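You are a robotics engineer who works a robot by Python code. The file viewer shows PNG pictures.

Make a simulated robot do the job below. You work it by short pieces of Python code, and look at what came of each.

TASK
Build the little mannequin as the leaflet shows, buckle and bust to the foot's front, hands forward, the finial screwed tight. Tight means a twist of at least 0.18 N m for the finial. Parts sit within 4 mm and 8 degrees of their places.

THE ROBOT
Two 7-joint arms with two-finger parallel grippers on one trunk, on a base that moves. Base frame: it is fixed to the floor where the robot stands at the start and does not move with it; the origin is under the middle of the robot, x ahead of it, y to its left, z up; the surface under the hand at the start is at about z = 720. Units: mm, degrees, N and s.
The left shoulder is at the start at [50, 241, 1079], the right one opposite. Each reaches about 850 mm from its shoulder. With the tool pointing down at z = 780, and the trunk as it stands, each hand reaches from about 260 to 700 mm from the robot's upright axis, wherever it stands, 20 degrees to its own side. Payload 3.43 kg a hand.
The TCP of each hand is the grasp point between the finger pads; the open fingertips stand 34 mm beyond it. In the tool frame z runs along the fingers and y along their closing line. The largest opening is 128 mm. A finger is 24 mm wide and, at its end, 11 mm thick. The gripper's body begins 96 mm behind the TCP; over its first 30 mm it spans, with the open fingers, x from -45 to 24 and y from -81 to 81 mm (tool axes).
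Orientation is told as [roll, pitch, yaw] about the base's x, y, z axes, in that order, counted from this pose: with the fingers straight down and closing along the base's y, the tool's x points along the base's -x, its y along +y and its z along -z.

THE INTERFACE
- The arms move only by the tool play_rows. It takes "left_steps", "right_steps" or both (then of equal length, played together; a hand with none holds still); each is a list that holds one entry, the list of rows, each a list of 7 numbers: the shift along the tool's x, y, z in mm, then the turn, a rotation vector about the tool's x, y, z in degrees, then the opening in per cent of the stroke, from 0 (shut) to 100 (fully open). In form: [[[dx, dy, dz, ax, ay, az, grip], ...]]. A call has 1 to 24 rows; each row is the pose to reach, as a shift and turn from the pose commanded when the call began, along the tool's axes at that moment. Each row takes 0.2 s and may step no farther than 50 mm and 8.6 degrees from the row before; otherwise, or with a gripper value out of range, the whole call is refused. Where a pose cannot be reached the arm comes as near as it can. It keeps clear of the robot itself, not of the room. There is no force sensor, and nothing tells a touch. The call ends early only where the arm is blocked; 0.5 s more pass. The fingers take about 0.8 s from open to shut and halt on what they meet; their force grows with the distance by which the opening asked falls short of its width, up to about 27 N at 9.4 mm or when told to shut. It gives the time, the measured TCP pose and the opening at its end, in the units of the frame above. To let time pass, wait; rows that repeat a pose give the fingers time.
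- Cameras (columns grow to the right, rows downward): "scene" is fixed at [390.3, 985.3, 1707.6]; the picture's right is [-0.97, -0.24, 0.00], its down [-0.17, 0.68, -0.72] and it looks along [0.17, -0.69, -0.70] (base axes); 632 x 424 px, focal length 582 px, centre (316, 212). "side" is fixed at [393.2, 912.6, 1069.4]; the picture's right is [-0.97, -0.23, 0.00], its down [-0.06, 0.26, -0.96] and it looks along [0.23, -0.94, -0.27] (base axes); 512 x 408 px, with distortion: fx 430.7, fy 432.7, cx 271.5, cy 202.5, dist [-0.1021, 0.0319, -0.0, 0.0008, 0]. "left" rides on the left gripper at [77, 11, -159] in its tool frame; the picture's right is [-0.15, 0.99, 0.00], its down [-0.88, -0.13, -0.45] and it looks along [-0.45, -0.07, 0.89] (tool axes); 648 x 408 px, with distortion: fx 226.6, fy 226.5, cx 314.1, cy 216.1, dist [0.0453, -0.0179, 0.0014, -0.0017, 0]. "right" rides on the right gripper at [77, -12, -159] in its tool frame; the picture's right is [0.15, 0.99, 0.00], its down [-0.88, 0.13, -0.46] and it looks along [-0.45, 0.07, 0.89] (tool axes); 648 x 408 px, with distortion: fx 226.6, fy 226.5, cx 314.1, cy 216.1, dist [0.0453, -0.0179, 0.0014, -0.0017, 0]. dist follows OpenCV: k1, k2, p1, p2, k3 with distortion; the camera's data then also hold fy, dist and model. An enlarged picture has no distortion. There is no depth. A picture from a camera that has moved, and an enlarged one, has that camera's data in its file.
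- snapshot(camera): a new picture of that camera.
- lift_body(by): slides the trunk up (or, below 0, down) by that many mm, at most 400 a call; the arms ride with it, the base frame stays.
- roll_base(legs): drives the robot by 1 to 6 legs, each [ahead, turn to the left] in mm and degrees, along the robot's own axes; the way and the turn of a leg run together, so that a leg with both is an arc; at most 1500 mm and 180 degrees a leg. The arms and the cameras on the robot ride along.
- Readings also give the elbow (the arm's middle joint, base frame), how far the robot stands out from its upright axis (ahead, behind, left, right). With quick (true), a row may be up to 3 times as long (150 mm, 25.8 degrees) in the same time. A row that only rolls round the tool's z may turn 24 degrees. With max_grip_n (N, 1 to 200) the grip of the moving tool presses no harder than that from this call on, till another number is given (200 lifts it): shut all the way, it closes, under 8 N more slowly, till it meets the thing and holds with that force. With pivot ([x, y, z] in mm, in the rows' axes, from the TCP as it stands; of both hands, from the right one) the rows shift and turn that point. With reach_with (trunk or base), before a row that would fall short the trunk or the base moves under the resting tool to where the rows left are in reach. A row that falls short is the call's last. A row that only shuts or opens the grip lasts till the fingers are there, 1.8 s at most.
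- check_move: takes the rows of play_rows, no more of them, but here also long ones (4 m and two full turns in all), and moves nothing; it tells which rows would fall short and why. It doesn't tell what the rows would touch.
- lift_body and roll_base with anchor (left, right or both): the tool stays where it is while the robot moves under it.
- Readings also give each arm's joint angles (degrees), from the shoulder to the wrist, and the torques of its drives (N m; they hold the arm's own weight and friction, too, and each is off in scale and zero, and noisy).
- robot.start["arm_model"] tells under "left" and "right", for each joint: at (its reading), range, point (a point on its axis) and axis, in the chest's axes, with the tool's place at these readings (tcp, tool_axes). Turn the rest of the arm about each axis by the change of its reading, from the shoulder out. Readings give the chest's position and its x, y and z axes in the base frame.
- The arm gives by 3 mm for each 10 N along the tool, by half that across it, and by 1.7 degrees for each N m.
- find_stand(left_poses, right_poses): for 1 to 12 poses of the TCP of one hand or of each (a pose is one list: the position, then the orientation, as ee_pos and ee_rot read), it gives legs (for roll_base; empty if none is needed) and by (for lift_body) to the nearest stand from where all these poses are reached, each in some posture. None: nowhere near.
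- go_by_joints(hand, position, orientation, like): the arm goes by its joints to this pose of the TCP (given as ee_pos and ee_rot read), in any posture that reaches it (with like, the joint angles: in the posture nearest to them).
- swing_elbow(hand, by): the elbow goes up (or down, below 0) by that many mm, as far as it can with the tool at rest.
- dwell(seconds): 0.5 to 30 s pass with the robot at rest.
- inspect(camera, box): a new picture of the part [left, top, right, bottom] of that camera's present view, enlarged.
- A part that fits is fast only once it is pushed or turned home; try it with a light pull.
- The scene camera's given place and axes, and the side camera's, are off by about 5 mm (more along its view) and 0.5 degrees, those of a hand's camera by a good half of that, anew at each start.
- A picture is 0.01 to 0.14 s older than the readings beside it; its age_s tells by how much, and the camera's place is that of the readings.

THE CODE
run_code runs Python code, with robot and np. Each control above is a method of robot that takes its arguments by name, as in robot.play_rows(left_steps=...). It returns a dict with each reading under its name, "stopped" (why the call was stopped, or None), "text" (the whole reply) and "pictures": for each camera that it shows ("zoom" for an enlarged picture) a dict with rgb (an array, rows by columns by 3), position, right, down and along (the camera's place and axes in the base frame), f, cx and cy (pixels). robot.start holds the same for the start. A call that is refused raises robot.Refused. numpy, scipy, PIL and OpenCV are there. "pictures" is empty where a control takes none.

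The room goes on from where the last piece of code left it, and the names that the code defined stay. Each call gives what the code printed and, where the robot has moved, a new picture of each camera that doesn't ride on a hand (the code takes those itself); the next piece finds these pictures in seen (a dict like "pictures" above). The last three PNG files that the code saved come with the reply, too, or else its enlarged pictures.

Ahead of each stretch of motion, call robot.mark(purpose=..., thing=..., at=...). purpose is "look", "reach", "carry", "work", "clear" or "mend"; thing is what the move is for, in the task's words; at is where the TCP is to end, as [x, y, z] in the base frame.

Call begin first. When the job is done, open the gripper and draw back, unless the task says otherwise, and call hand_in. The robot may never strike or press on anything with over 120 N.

Request:
begin()

```text
The code runs in /workdir/runs/start0.
clock: 0.0
left_ee_pos: [273.2, 135.5, 1062.7]
left_ee_rot: [-0.1, 0.0, -0.1]
left_opening: 127.9
left_joint angles: [118.4, 39.0, -72.2, 122.1, -50.8, 105.8, -87.6]
left_joint torques: [9.57, -0.49, 4.37, -4.26, -0.06, 0.02, 0.03]
left_elbow: [272.7, 419.5, 1201.4]
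right_ee_pos: [340.9, -146.5, 1006.3]
right_ee_rot: [-0.1, 0.0, 0.0]
right_opening: 128.1
right_joint angles: [94.4, 37.0, -61.6, 118.2, -70.8, 115.2, -93.7]
right_joint torques: [8.42, -0.17, 6.78, -1.5, -0.05, -0.06, -0.1]
right_elbow: [304.3, -414.6, 1109.4]
trunk travel left (down, up): [-250.0, 151.0]
robot x, y, heading: [0.3, -0.2, 0.2]
stands out: [387.0, 280.0, 487.0, 483.0]
chest position: [-0.2, -0.5, 1079.1]
chest axes: [[1.0, 0.0, 0.0], [0.0, 1.0, 0.0], [0.0, 0.0, 1.0]]
at 0 s; pictures: scene, side
```

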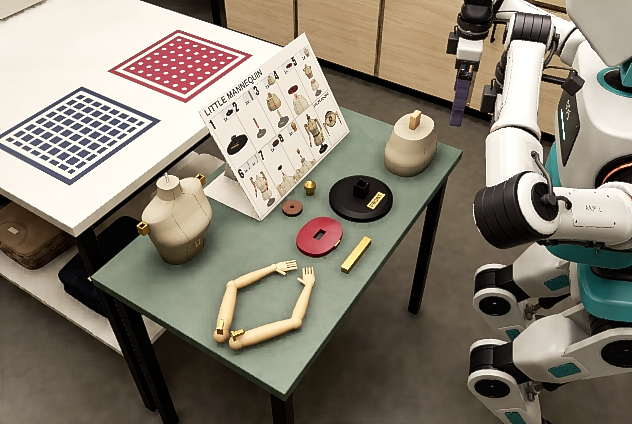

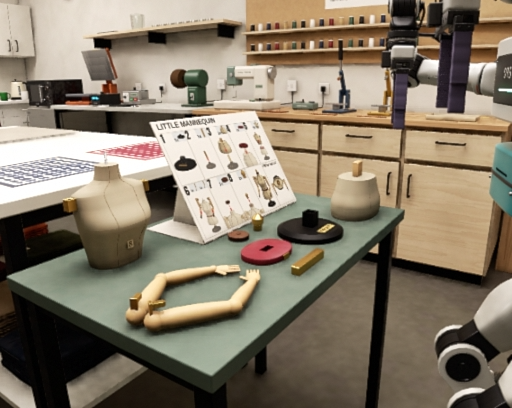

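```python
from PIL import Image
import cv2
def save(p,name,scale=1):
    im=Image.fromarray(p['rgb'] if isinstance(p,dict) else p)
    if scale!=1: im=im.resize((int(im.width*scale),int(im.height*scale)),Image.LANCZOS)
    im.save(name)
print(robot.start.keys())
r=robot.inspect(camera='scene',box=[190,25,360,225]); z=r['pictures']['zoom']; save(z,'a.png'); print({k:(v if k!='rgb' else v.shape) for k,v in z.items()})
L=robot.snapshot(camera='left')['pictures']['left']; save(L,'l.png',2)
R=robot.snapshot(camera='right')['pictures']['right']; save(R,'r.png',2)
print({k:(v if k!='rgb' else v.shape) for k,v in L.items()})
print(robot.start['arm_model'])
```

```text
dict_keys(['stopped', 'text', 'clock', 'left_ee_pos', 'left_ee_rot', 'left_opening', 'left_joint angles', 'left_joint torques', 'left_elbow', 'right_ee_pos', 'right_ee_rot', 'right_opening', 'right_joint angles', 'right_joint torques', 'right_elbow', 'trunk travel left (down, up)', 'robot x, y, heading', 'stands out', 'chest position', 'chest axes', 'pictures', 'arm_model'])
{'position': array([ 390.3,  985.3, 1707.6]), 'right': array([-0.9714, -0.2376,  0.    ]), 'down': array([-0.1661,  0.679 , -0.7151]), 'along': array([ 0.1699, -0.6946, -0.6991]), 'f': 1234.8, 'cx': 402.9, 'cy': 396.4, 'age_s': 0.038, 'rgb': (424, 632, 3)}
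{'position': array([ 196. ,  146.6, 1222.1]), 'right': array([ 0.1481,  0.989 , -0.0014]), 'down': array([ 0.8812, -0.1313,  0.4541]), 'along': array([ 0.449 , -0.0685, -0.8909]), 'f': 226.6, 'cx': 314.1, 'cy': 216.1, 'fy': 226.5, 'dist': array([ 0.0453, -0.0179,  0.0014, -0.0017,  0.    ]), 'model': 'radial', 'age_s': 0.027, 'rgb': (408, 648, 3)}
{'left': {'at': [118.37, 39.0, -72.18, 122.1, -50.82, 105.79, -87.59], 'range': [[-66.0, 170.0], [-23.0, 147.0], [-147.0, 147.0], [2.0, 144.0], [-164.0, 164.0], [-115.0, 115.0], [-172.0, 172.0]], 'point': [[50.0, 176.8, 0.0], [50.0, 241.2, 0.0], [113.6, 299.7, 34.3], [269.6, 421.5, 125.6], [281.4, 332.0, 163.9], [273.3, 135.9, 219.6], [273.2, 135.8, 164.6]], 'axis': [[0.0, -1.0, 0.0], [-0.4752, 0.0, 0.8799], [-0.6838, -0.6293, -0.3693], [0.6219, -0.2378, -0.7461], [0.04, 0.9612, -0.2731], [0.9991, -0.0417, -0.0007], [0.0007, 0.0011, 1.0]], 'slides': [False, False, False, False, False, False, False], 'tcp': [273.1, 135.6, -16.4], 'tool_axes': [[-1.0, -0.0003, 0.0007], [-0.0003, 1.0, -0.0011], [-0.0007, -0.0011, -1.0]]}, 'right': {'at': [94.39, 37.01, -61.56, 118.18, -70.81, 115.16, -93.65], 'range': [[-66.0, 170.0], [-23.0, 147.0], [-147.0, 147.0], [2.0, 144.0], [-164.0, 164.0], [-115.0, 115.0], [-172.0, 172.0]], 'point': [[50.0, -176.7, 0.0], [50.0, -241.1, 0.0], [124.0, -297.1, 5.7], [306.6, -413.7, 29.3], [330.8, -331.0, 76.0], [342.4, -146.8, 162.8], [342.4, -146.7, 107.8]], 'axis': [[0.0, -1.0, 0.0], [0.0765, 0.0, -0.9971], [0.7961, -0.602, 0.0611], [-0.3532, -0.3803, 0.8548], [0.0571, 0.9032, 0.4255], [-0.998, 0.063, 0.0003], [-0.0003, 0.0003, -1.0]], 'slides': [False, False, False, False, False, False, False], 'tcp': [342.4, -146.7, -73.2], 'tool_axes': [[-1.0, -0.0007, 0.0003], [-0.0007, 1.0, 0.0003], [-0.0003, 0.0003, -1.0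]]}}
at 0 s; pictures: a.png, l.png, r.png
```

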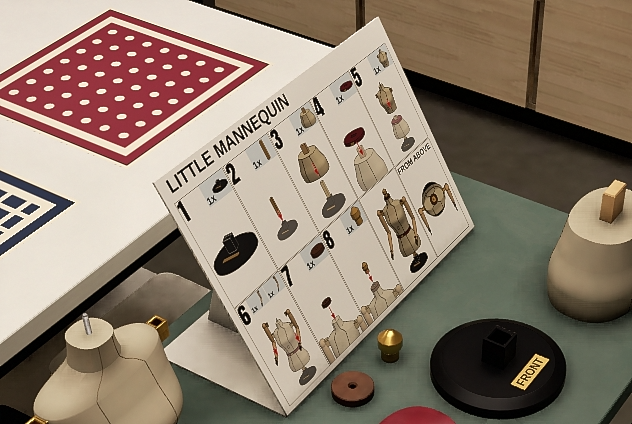

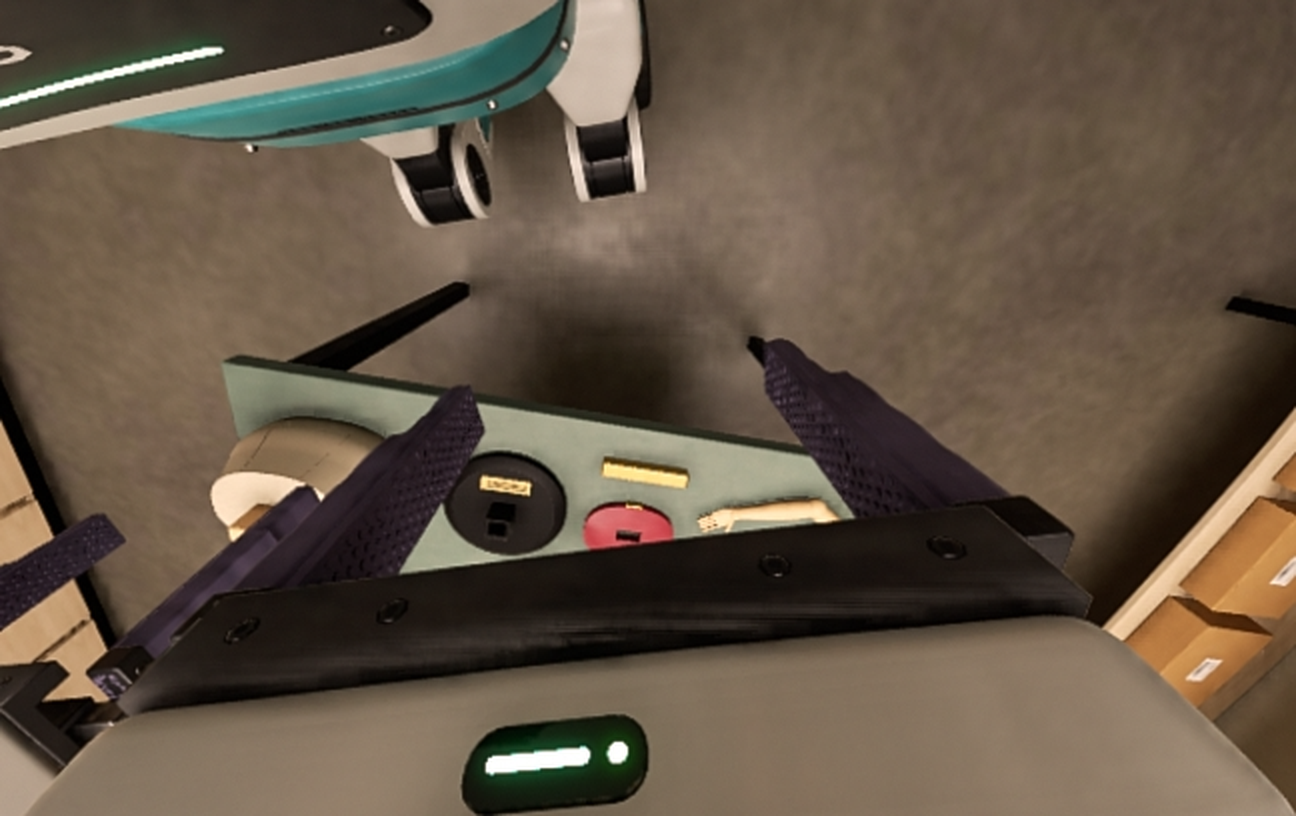

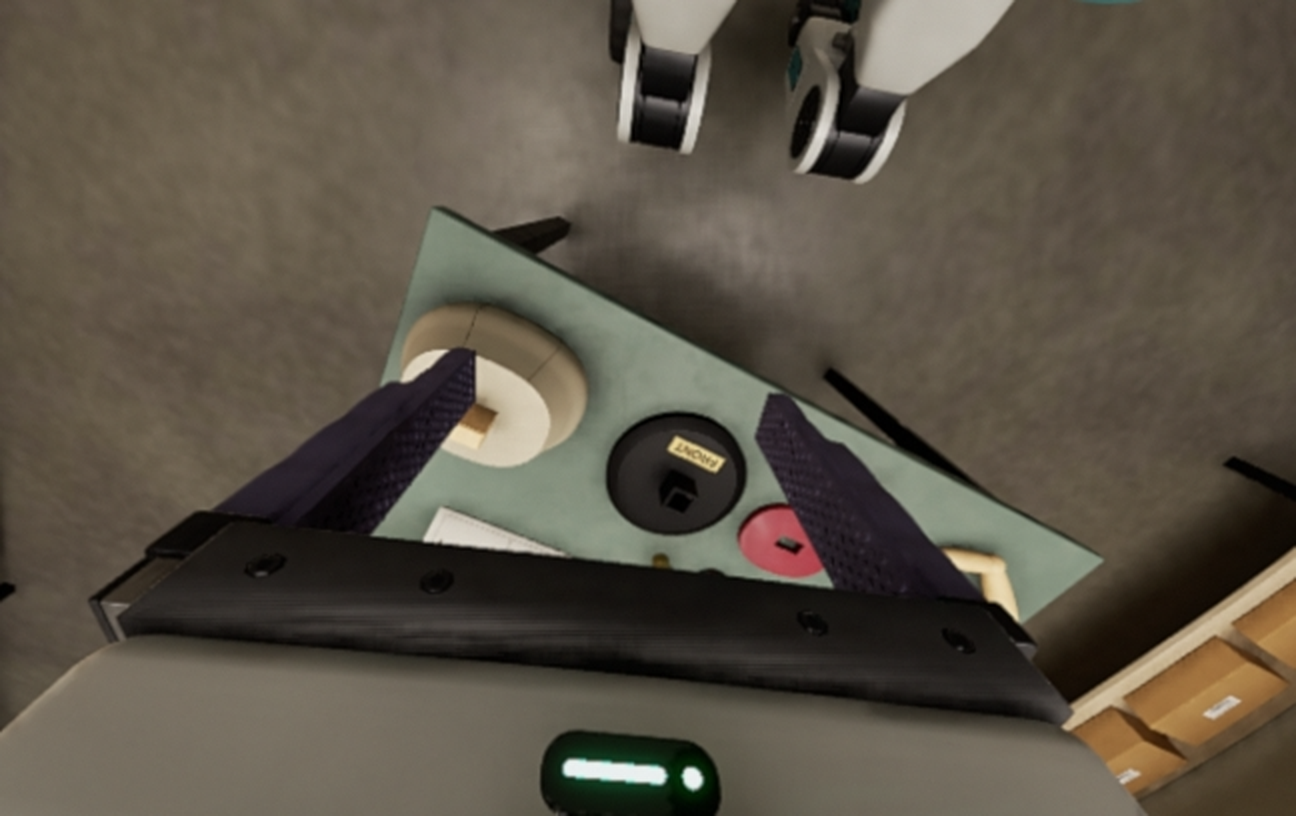

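```python
def zoom(cam,box,name=None,scale=1):
    z=robot.inspect(camera=cam,box=[int(b) for b in box])['pictures']['zoom']
    if name: save(z,name,scale)
    return z
z1=zoom('scene',[205,85,295,160],'a.png',2)
z2=zoom('scene',[265,35,355,125],'b.png',2)
z3=zoom('scene',[230,135,325,220],'c.png',2)
print(z1['rgb'].shape,z1['f'])
```

```text
(424, 632, 3) 3292.9
at 0 s; pictures: a.png, b.png, c.png
```

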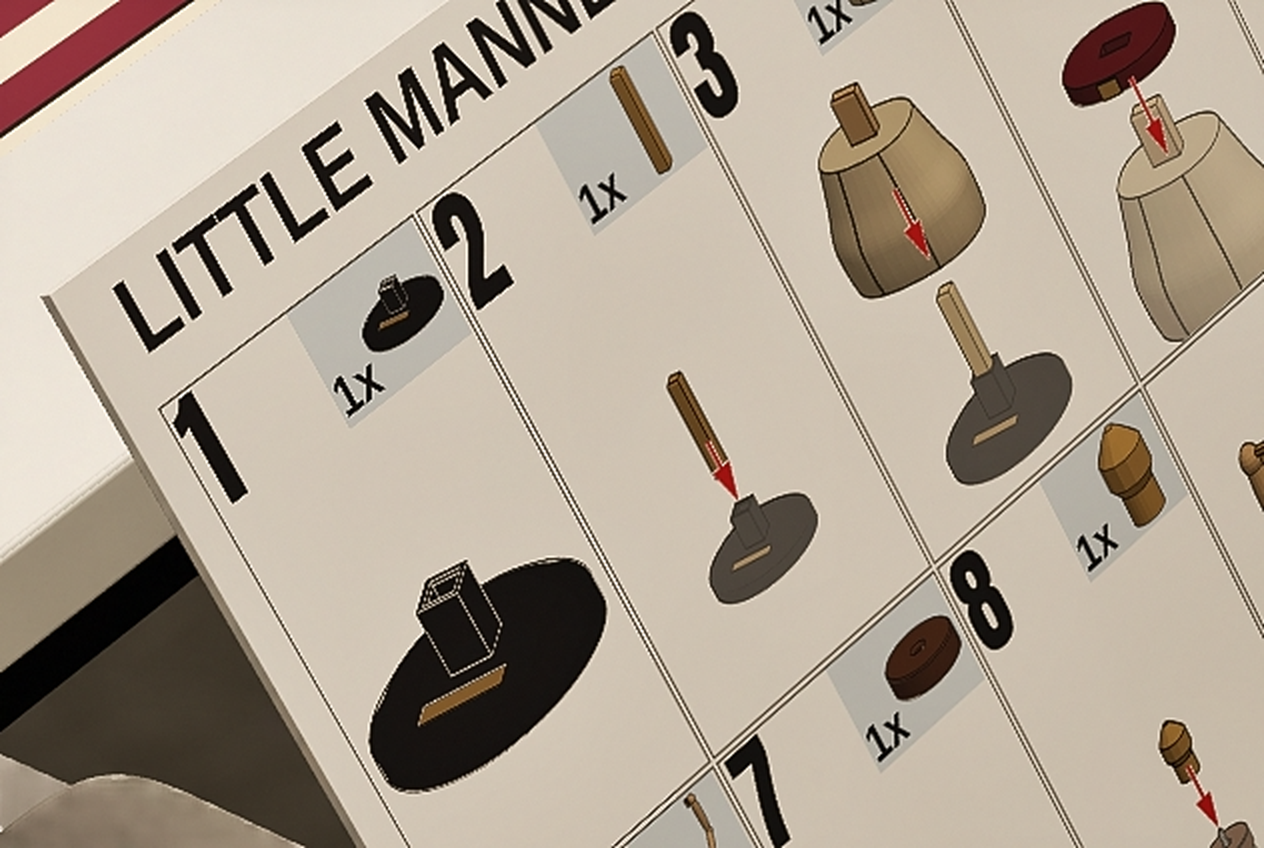

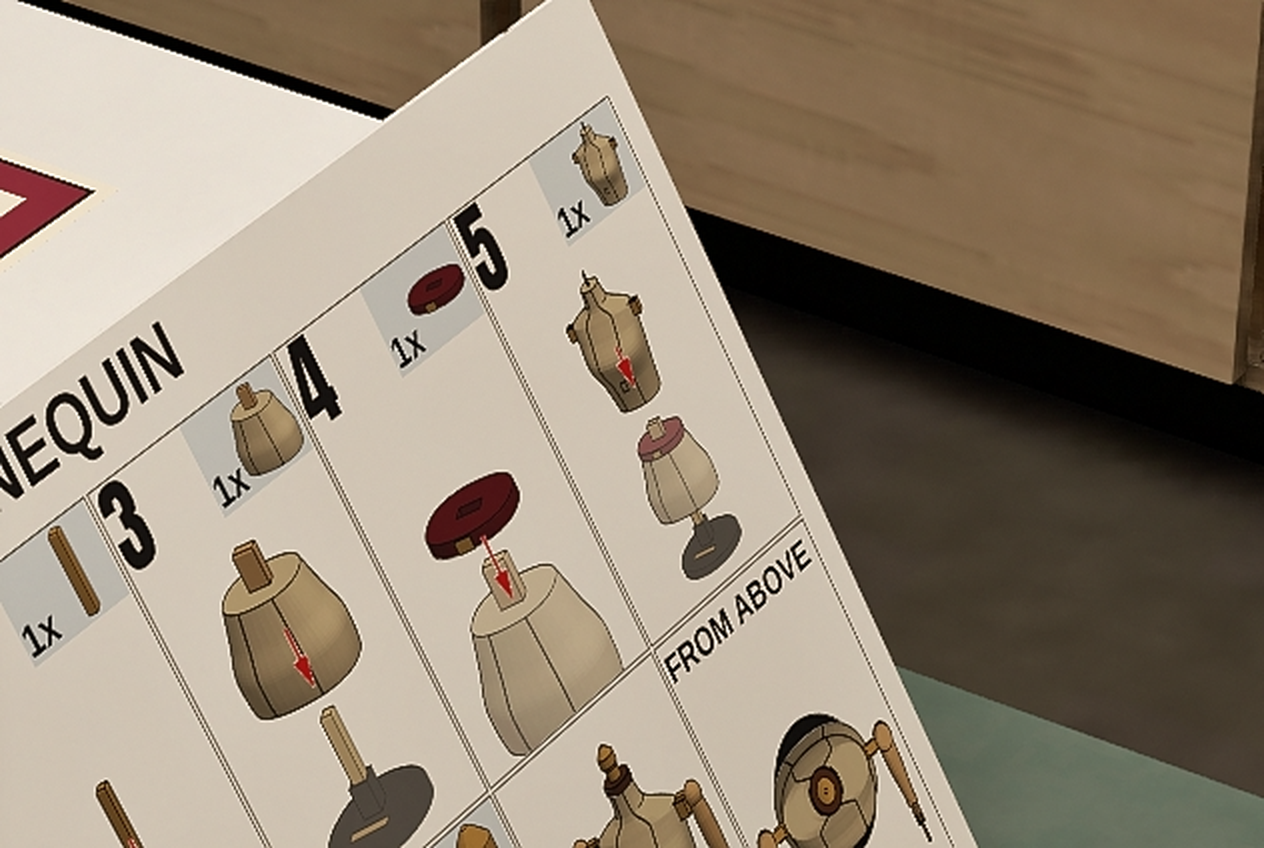

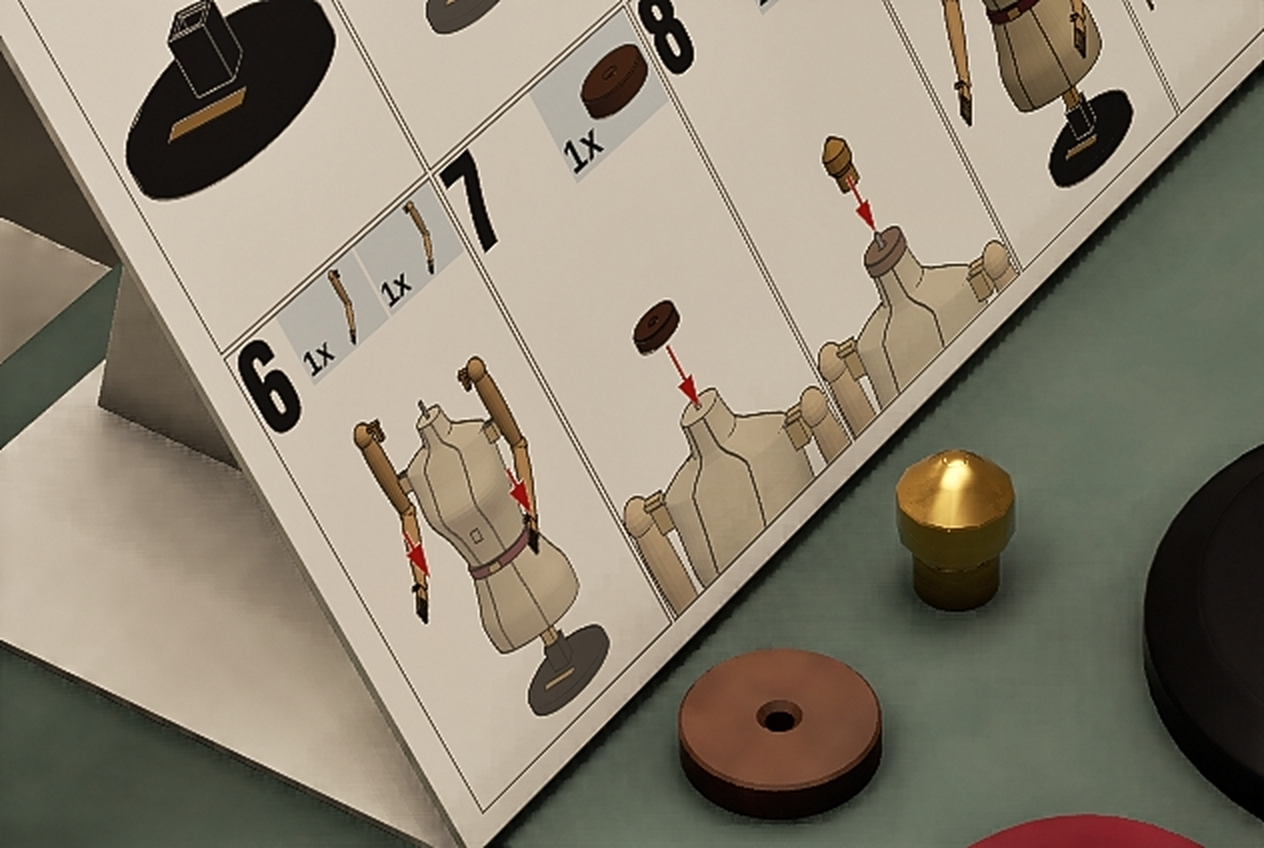

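```python
z1=zoom('scene',[285,95,355,170],'a.png',2)
z2=zoom('scene',[130,165,225,270],'b.png',2)
z3=zoom('scene',[205,250,325,355],'c.png',2)
```

```text
at 0 s; pictures: a.png, b.png, c.png
```

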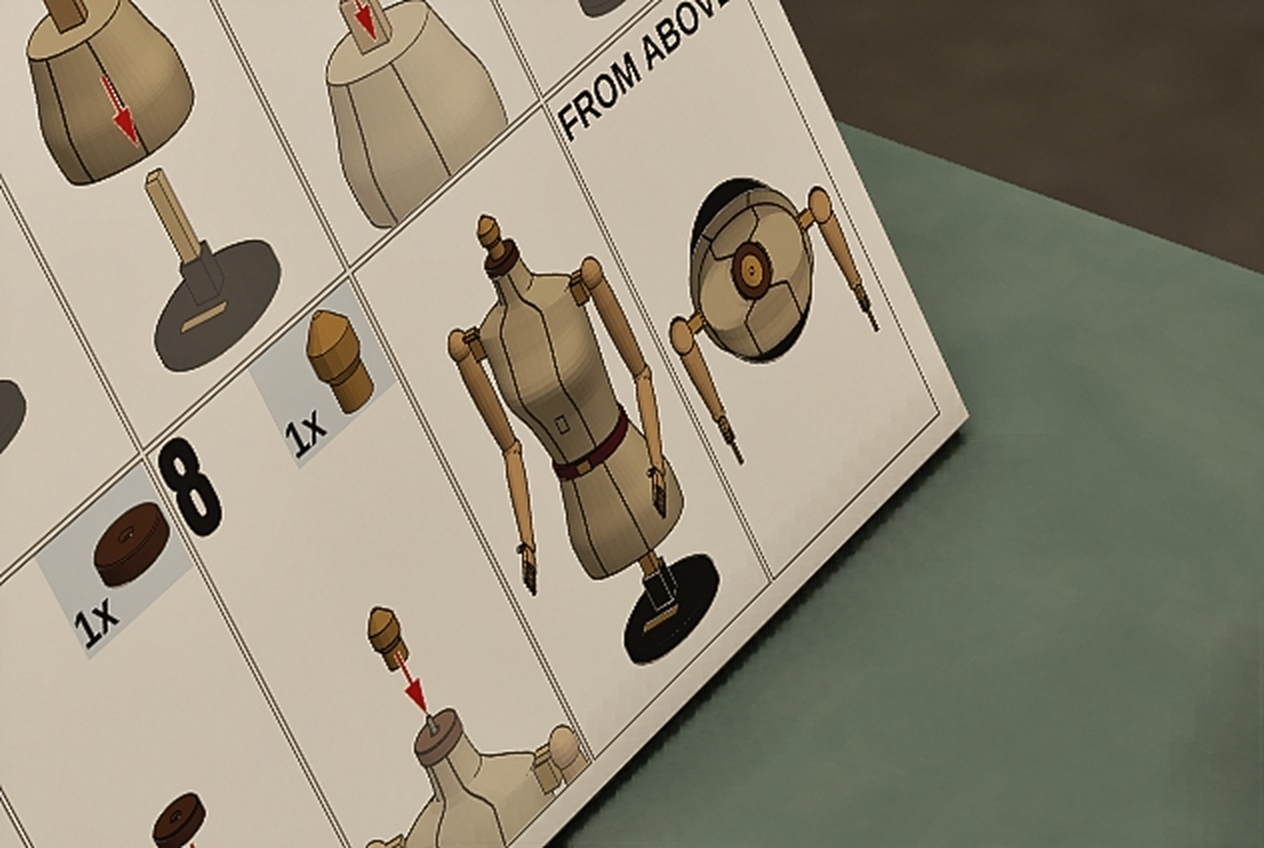

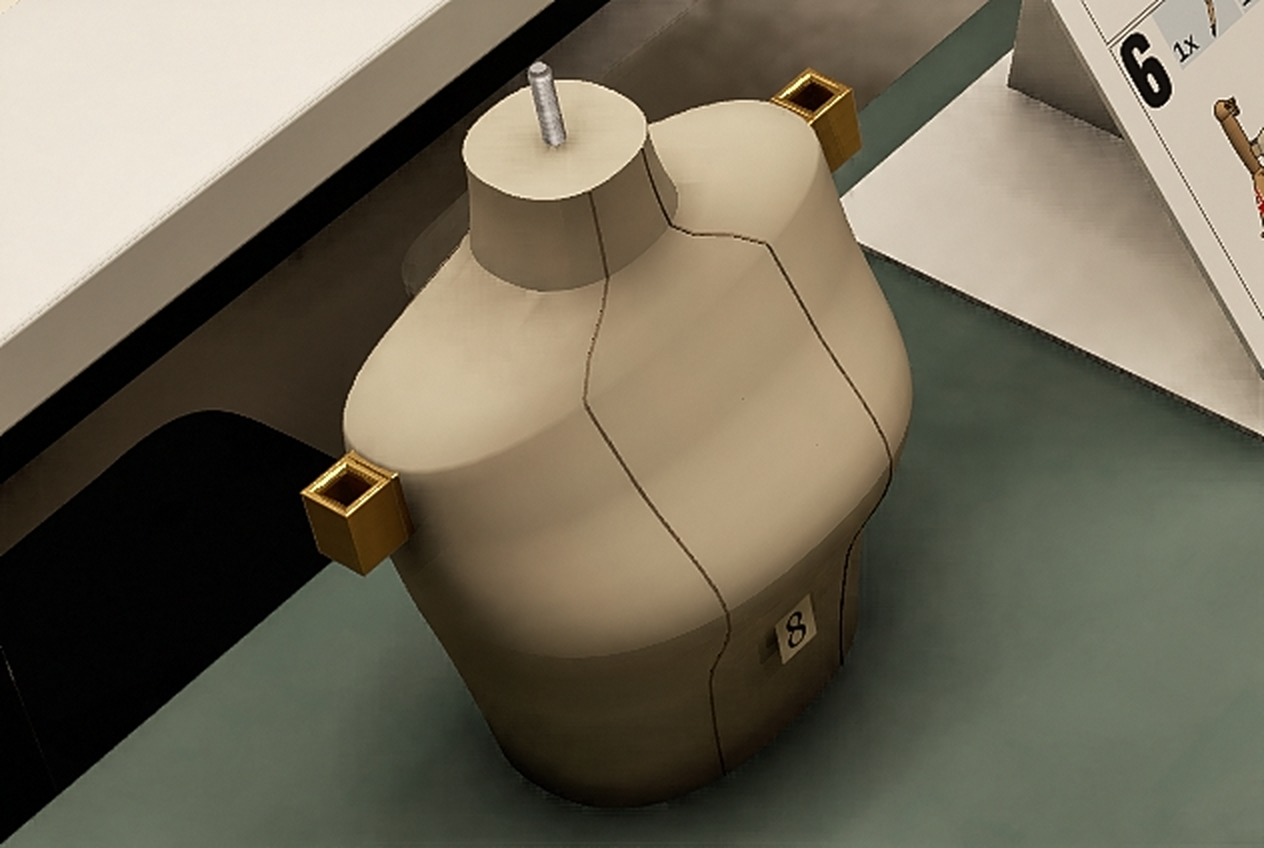

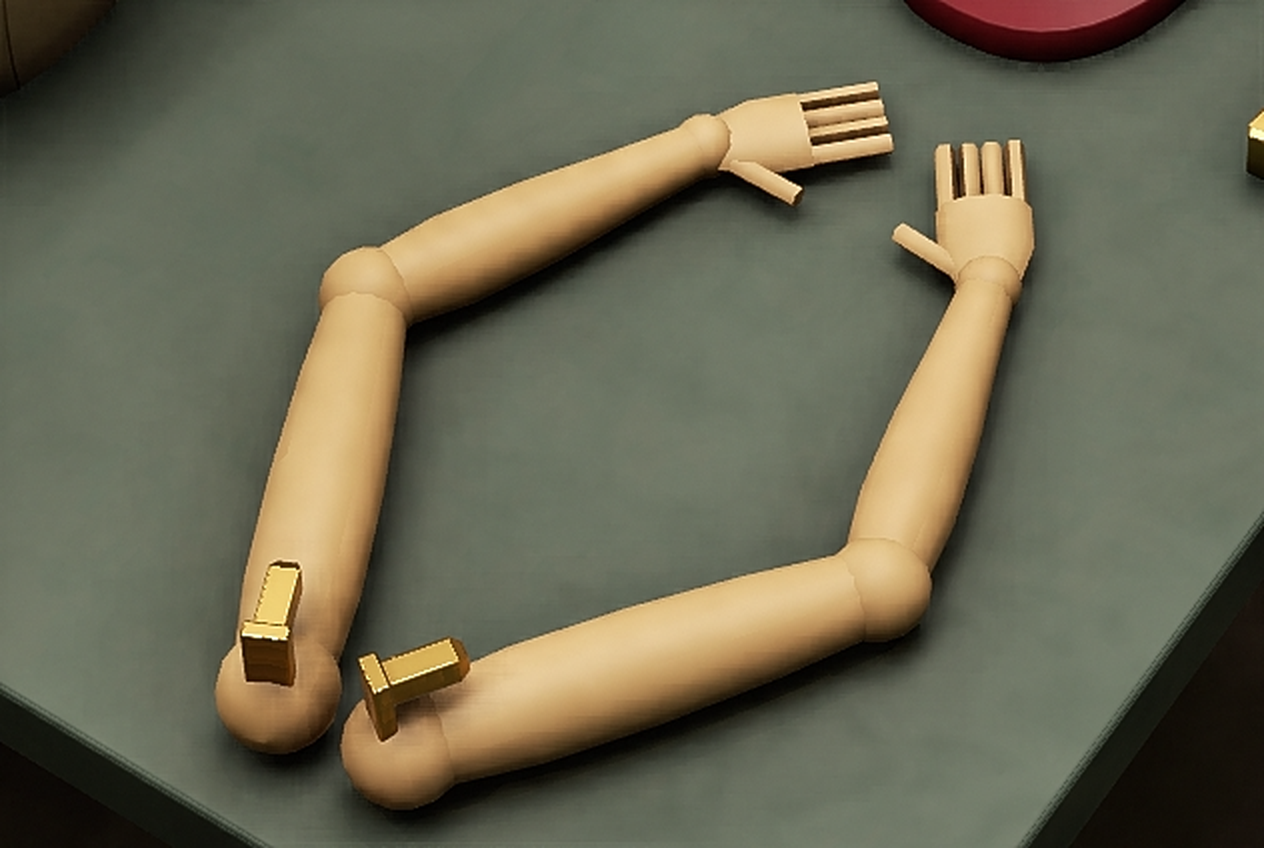

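```python
z1=zoom('scene',[320,165,400,230],'a.png',2)
z2=zoom('scene',[285,205,380,280],'b.png',2)
z3=zoom('scene',[370,100,450,185],'c.png',2)
```

```text
at 0 s; pictures: a.png, b.png, c.png
```

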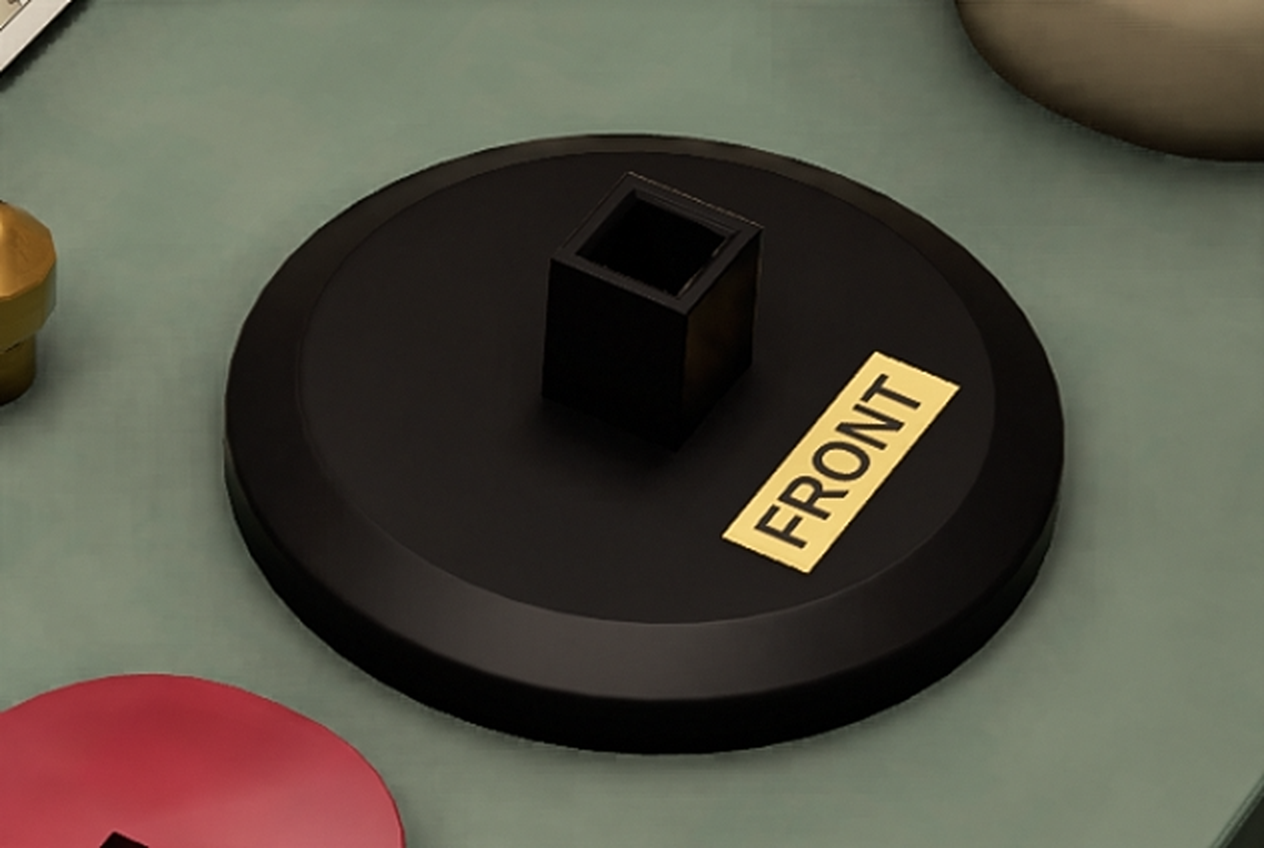

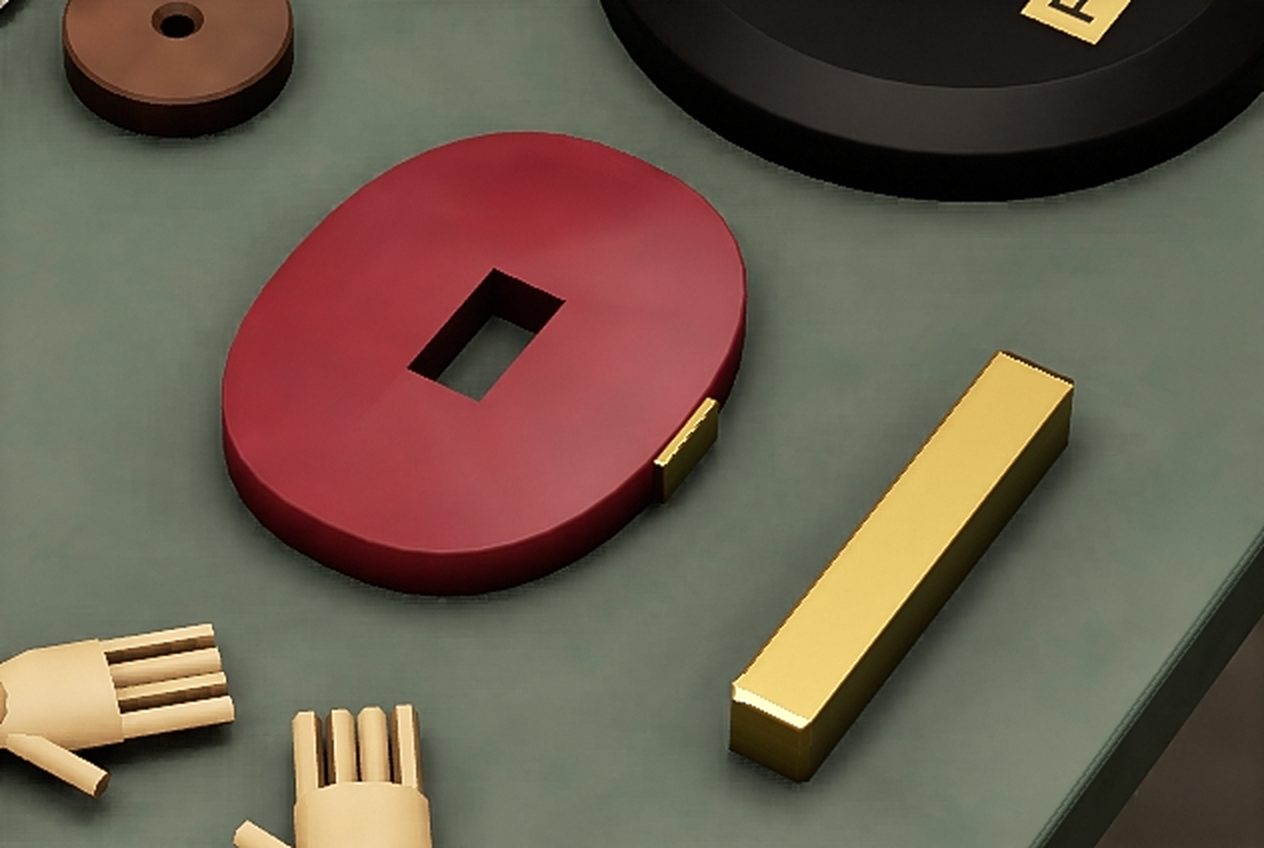

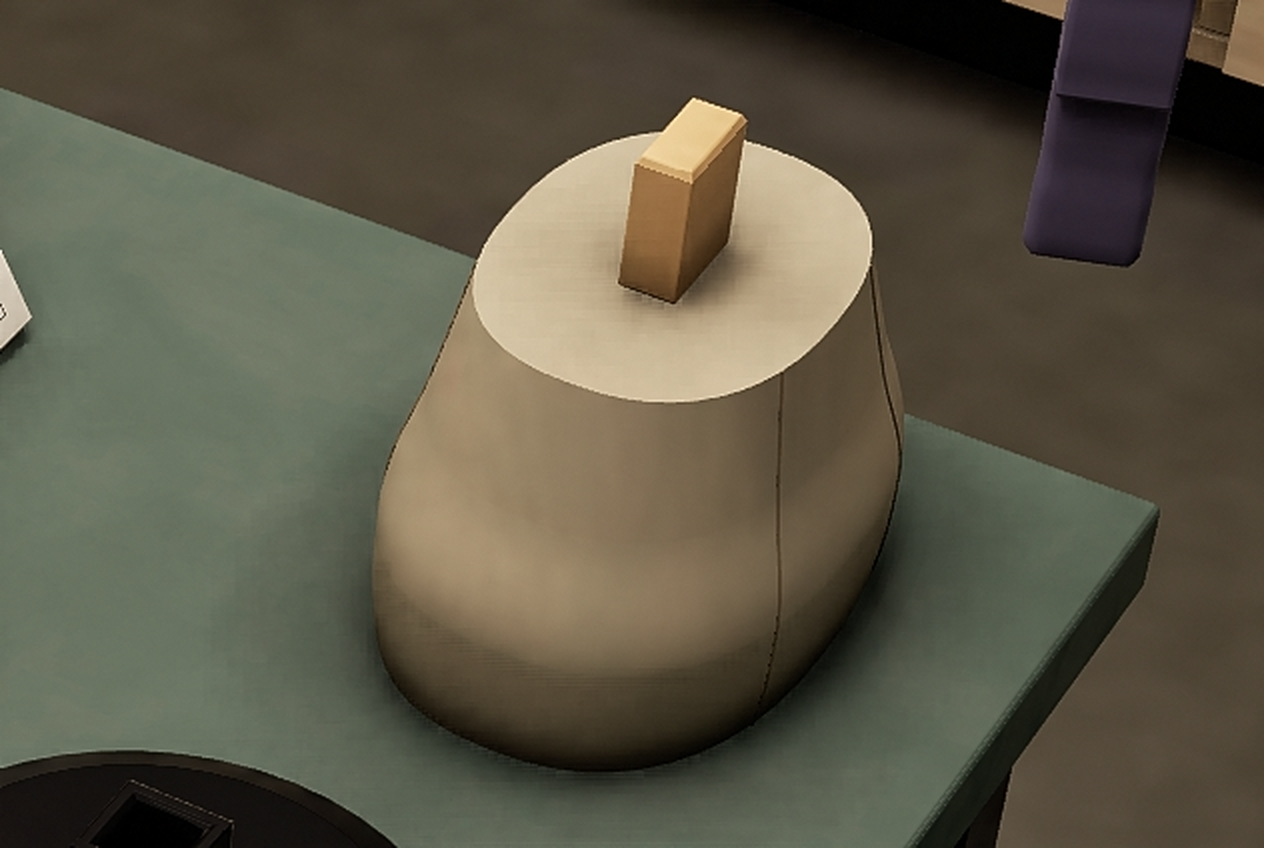

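```python
z1=zoom('side',[55,150,165,275],'a.png',2)
z2=zoom('side',[115,250,270,340],'b.png',2)
z3=zoom('side',[220,150,390,285],'c.png',2)
```

```text
at 0 s; pictures: a.png, b.png, c.png
```

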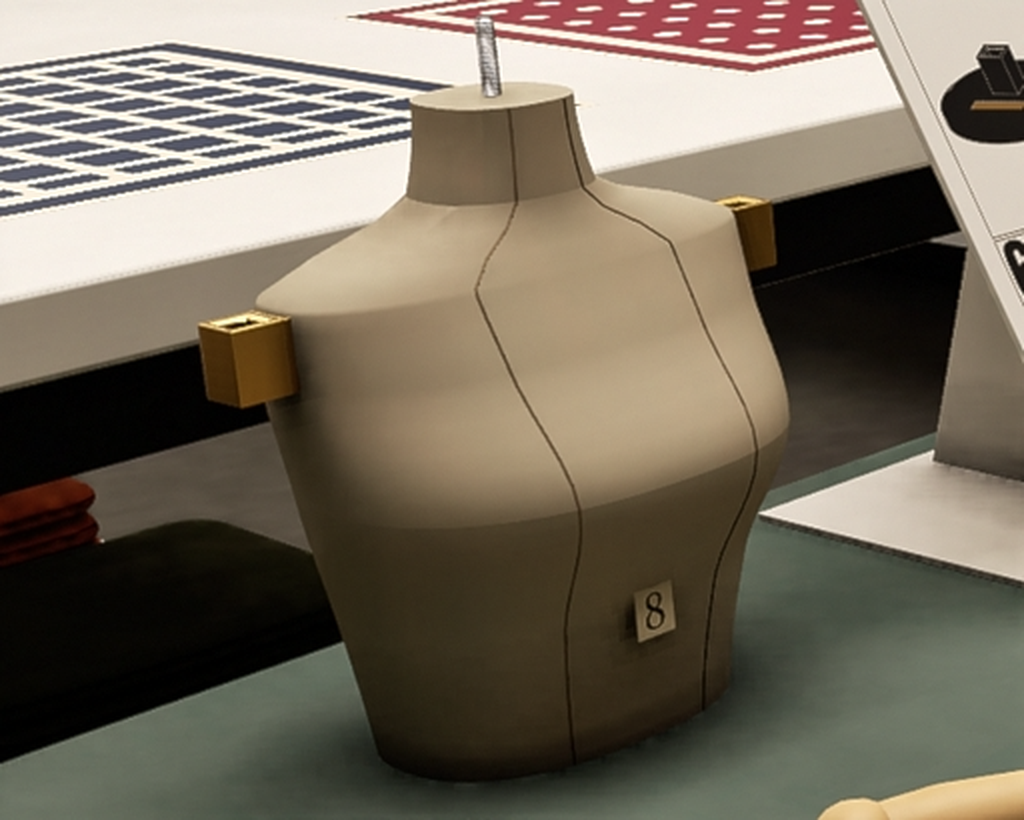

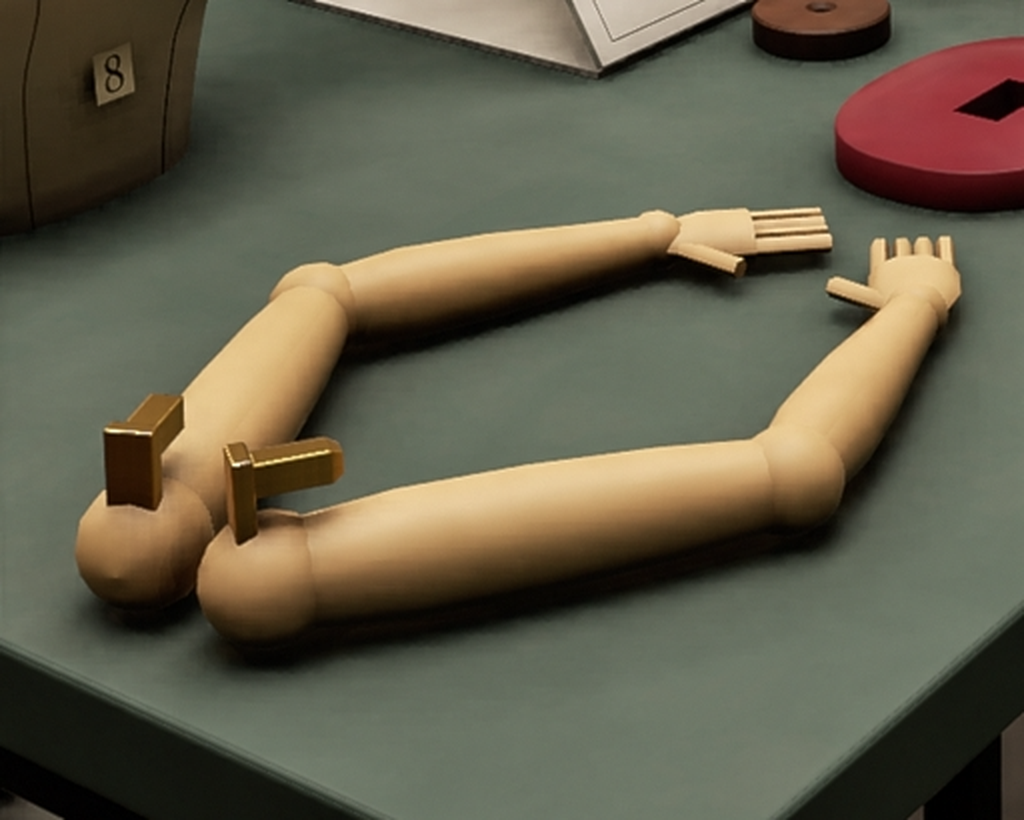

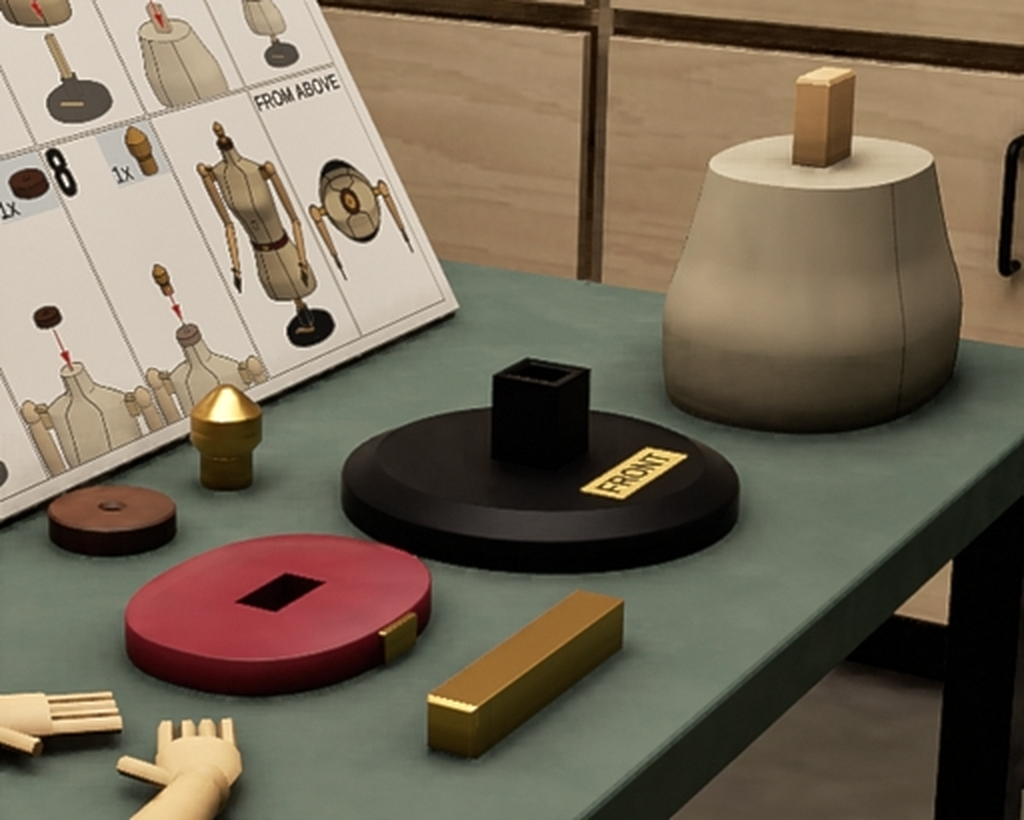

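```python
from scipy.spatial.transform import Rotation as Rot
from scipy.optimize import least_squares
from PIL import ImageDraw
np.set_printoptions(precision=1,suppress=True,linewidth=150)
V={}
def view(name,cam,box,fn=None,scale=2,gamma=1.0):
    r=robot.inspect(camera=cam,box=[int(round(b)) for b in box]); z=dict(r['pictures']['zoom'])
    z['cam']=cam; z['scale']=scale; V[name]=z
    if fn: show(name,fn,gamma=gamma)
    return z
def img(name,gamma=1.0):
    z=V[name]; a=z['rgb']
    if gamma!=1.0: a=(255*(a/255.)**gamma).astype(np.uint8)
    im=Image.fromarray(a); s=z['scale']
    return im.resize((im.width*s,im.height*s),Image.LANCZOS)
def show(name,fn,gamma=1.0): img(name,gamma).save(fn)
def camR(z):
    R=np.array([z['right'],z['down'],z['along']],float).T
    u,_,vt=np.linalg.svd(R); return u@vt
def ray0(name,px):
    z=V[name]; s=z['scale']
    d=np.array([(px[0]/s-z['cx'])/z['f'],(px[1]/s-z['cy'])/z.get('fy',z['f']),1.0])
    d=camR(z)@d
    return np.array(z['position'],float),d/np.linalg.norm(d)
def onz0(name,px,zz):
    o,d=ray0(name,px); return o+d*(zz-o[2])/d[2]
def tri(rays):
    A=np.zeros((3,3)); b=np.zeros(3)
    for o,d in rays:
        M=np.eye(3)-np.outer(d,d); A+=M; b+=M@o
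    p=np.linalg.solve(A,b)
    return p,np.array([np.linalg.norm(np.cross(p-o,d)) for o,d in rays])
for n,c,b in [('sFoot','scene',[320,165,400,230]),('sBelt','scene',[285,205,380,280]),('sHip','scene',[370,100,450,185]),('sBust','scene',[130,165,225,270]),('sArms','scene',[205,250,325,355]),('sCap','scene',[230,135,325,220]),('dBust','side',[55,150,165,275]),('dArms','side',[115,250,270,340]),('dMid','side',[220,150,390,285])]:
    view(n,c,b)
view('r0Foot','right',[295,195,420,295],'a.png',gamma=0.7)
view('l0Foot','left',[215,210,360,290],'b.png',gamma=0.7)
view('dFoot','side',[270,200,350,255],'c.png',gamma=0.6)
for n in ['r0Foot','l0Foot','dFoot']: print({k:v for k,v in V[n].items() if k!='rgb'})
```

```text
{'position': array([ 266.2, -157.9, 1163.8]), 'right': array([-0.1,  1. ,  0. ]), 'down': array([0.9, 0.1, 0.5]), 'along': array([ 0.5,  0.1, -0.9]), 'f': 935.7, 'cx': 145.9, 'cy': 87.1, 'age_s': 0.039, 'cam': 'right', 'scale': 2}
{'position': array([ 196. ,  146.6, 1222.1]), 'right': array([ 0.1,  1. , -0. ]), 'down': array([ 0.9, -0.1,  0.5]), 'along': array([ 0.4, -0.1, -0.9]), 'f': 1019.6, 'cx': 441.4, 'cy': 53.8, 'age_s': 0.027, 'cam': 'left', 'scale': 2}
{'position': array([ 393.2,  912.6, 1069.4]), 'right': array([-1. , -0.2,  0. ]), 'down': array([-0.1,  0.3, -1. ]), 'along': array([ 0.2, -0.9, -0.3]), 'f': 2744.9, 'cx': 9.7, 'cy': 45.3, 'age_s': 0.032, 'cam': 'side', 'scale': 2}
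at 0 s; pictures: a.png, b.png, c.png
```

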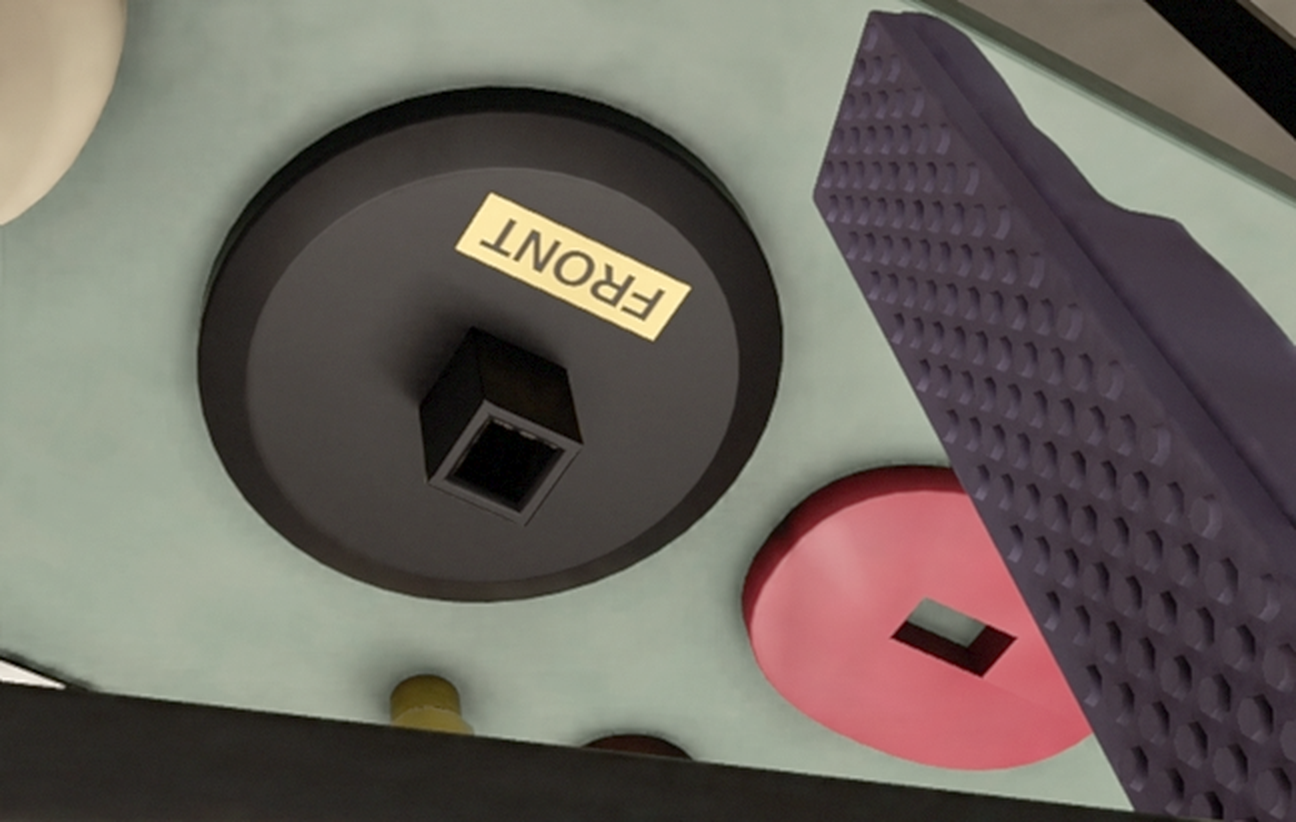

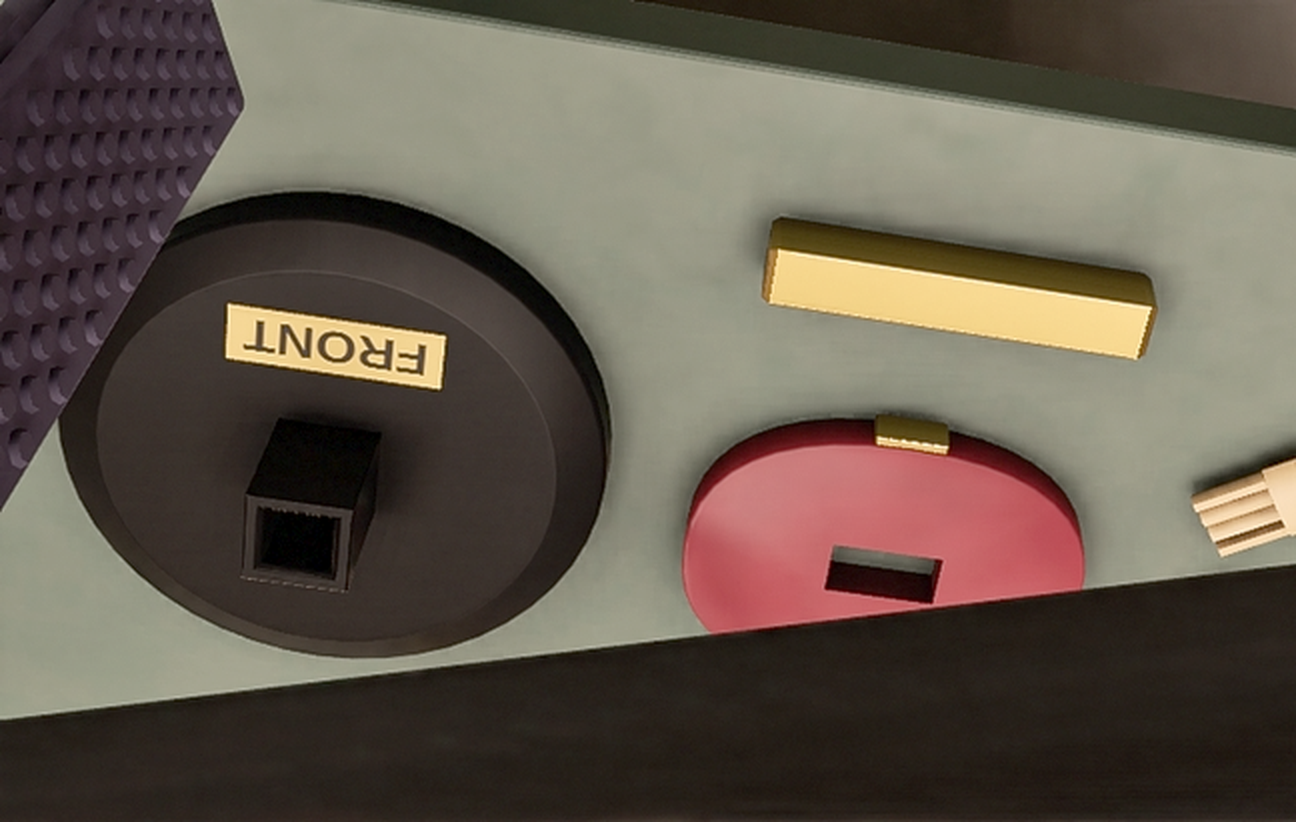

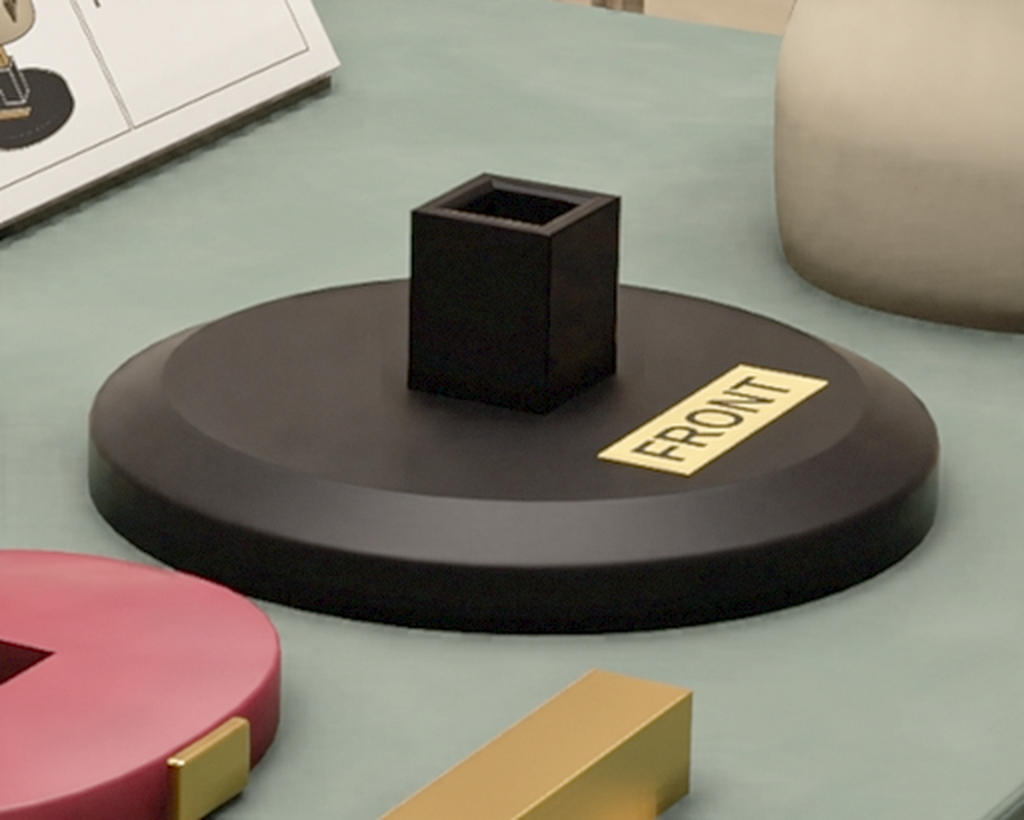

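```python
view('r0Hip','right',[185,95,305,240],'a.png',gamma=0.8)
view('dFing','side',[375,10,495,135],'b.png',gamma=0.6)
view('sFing','scene',[425,50,505,135],'c.png',gamma=0.6)
```

```text
at 0 s; pictures: a.png, b.png, c.png
```

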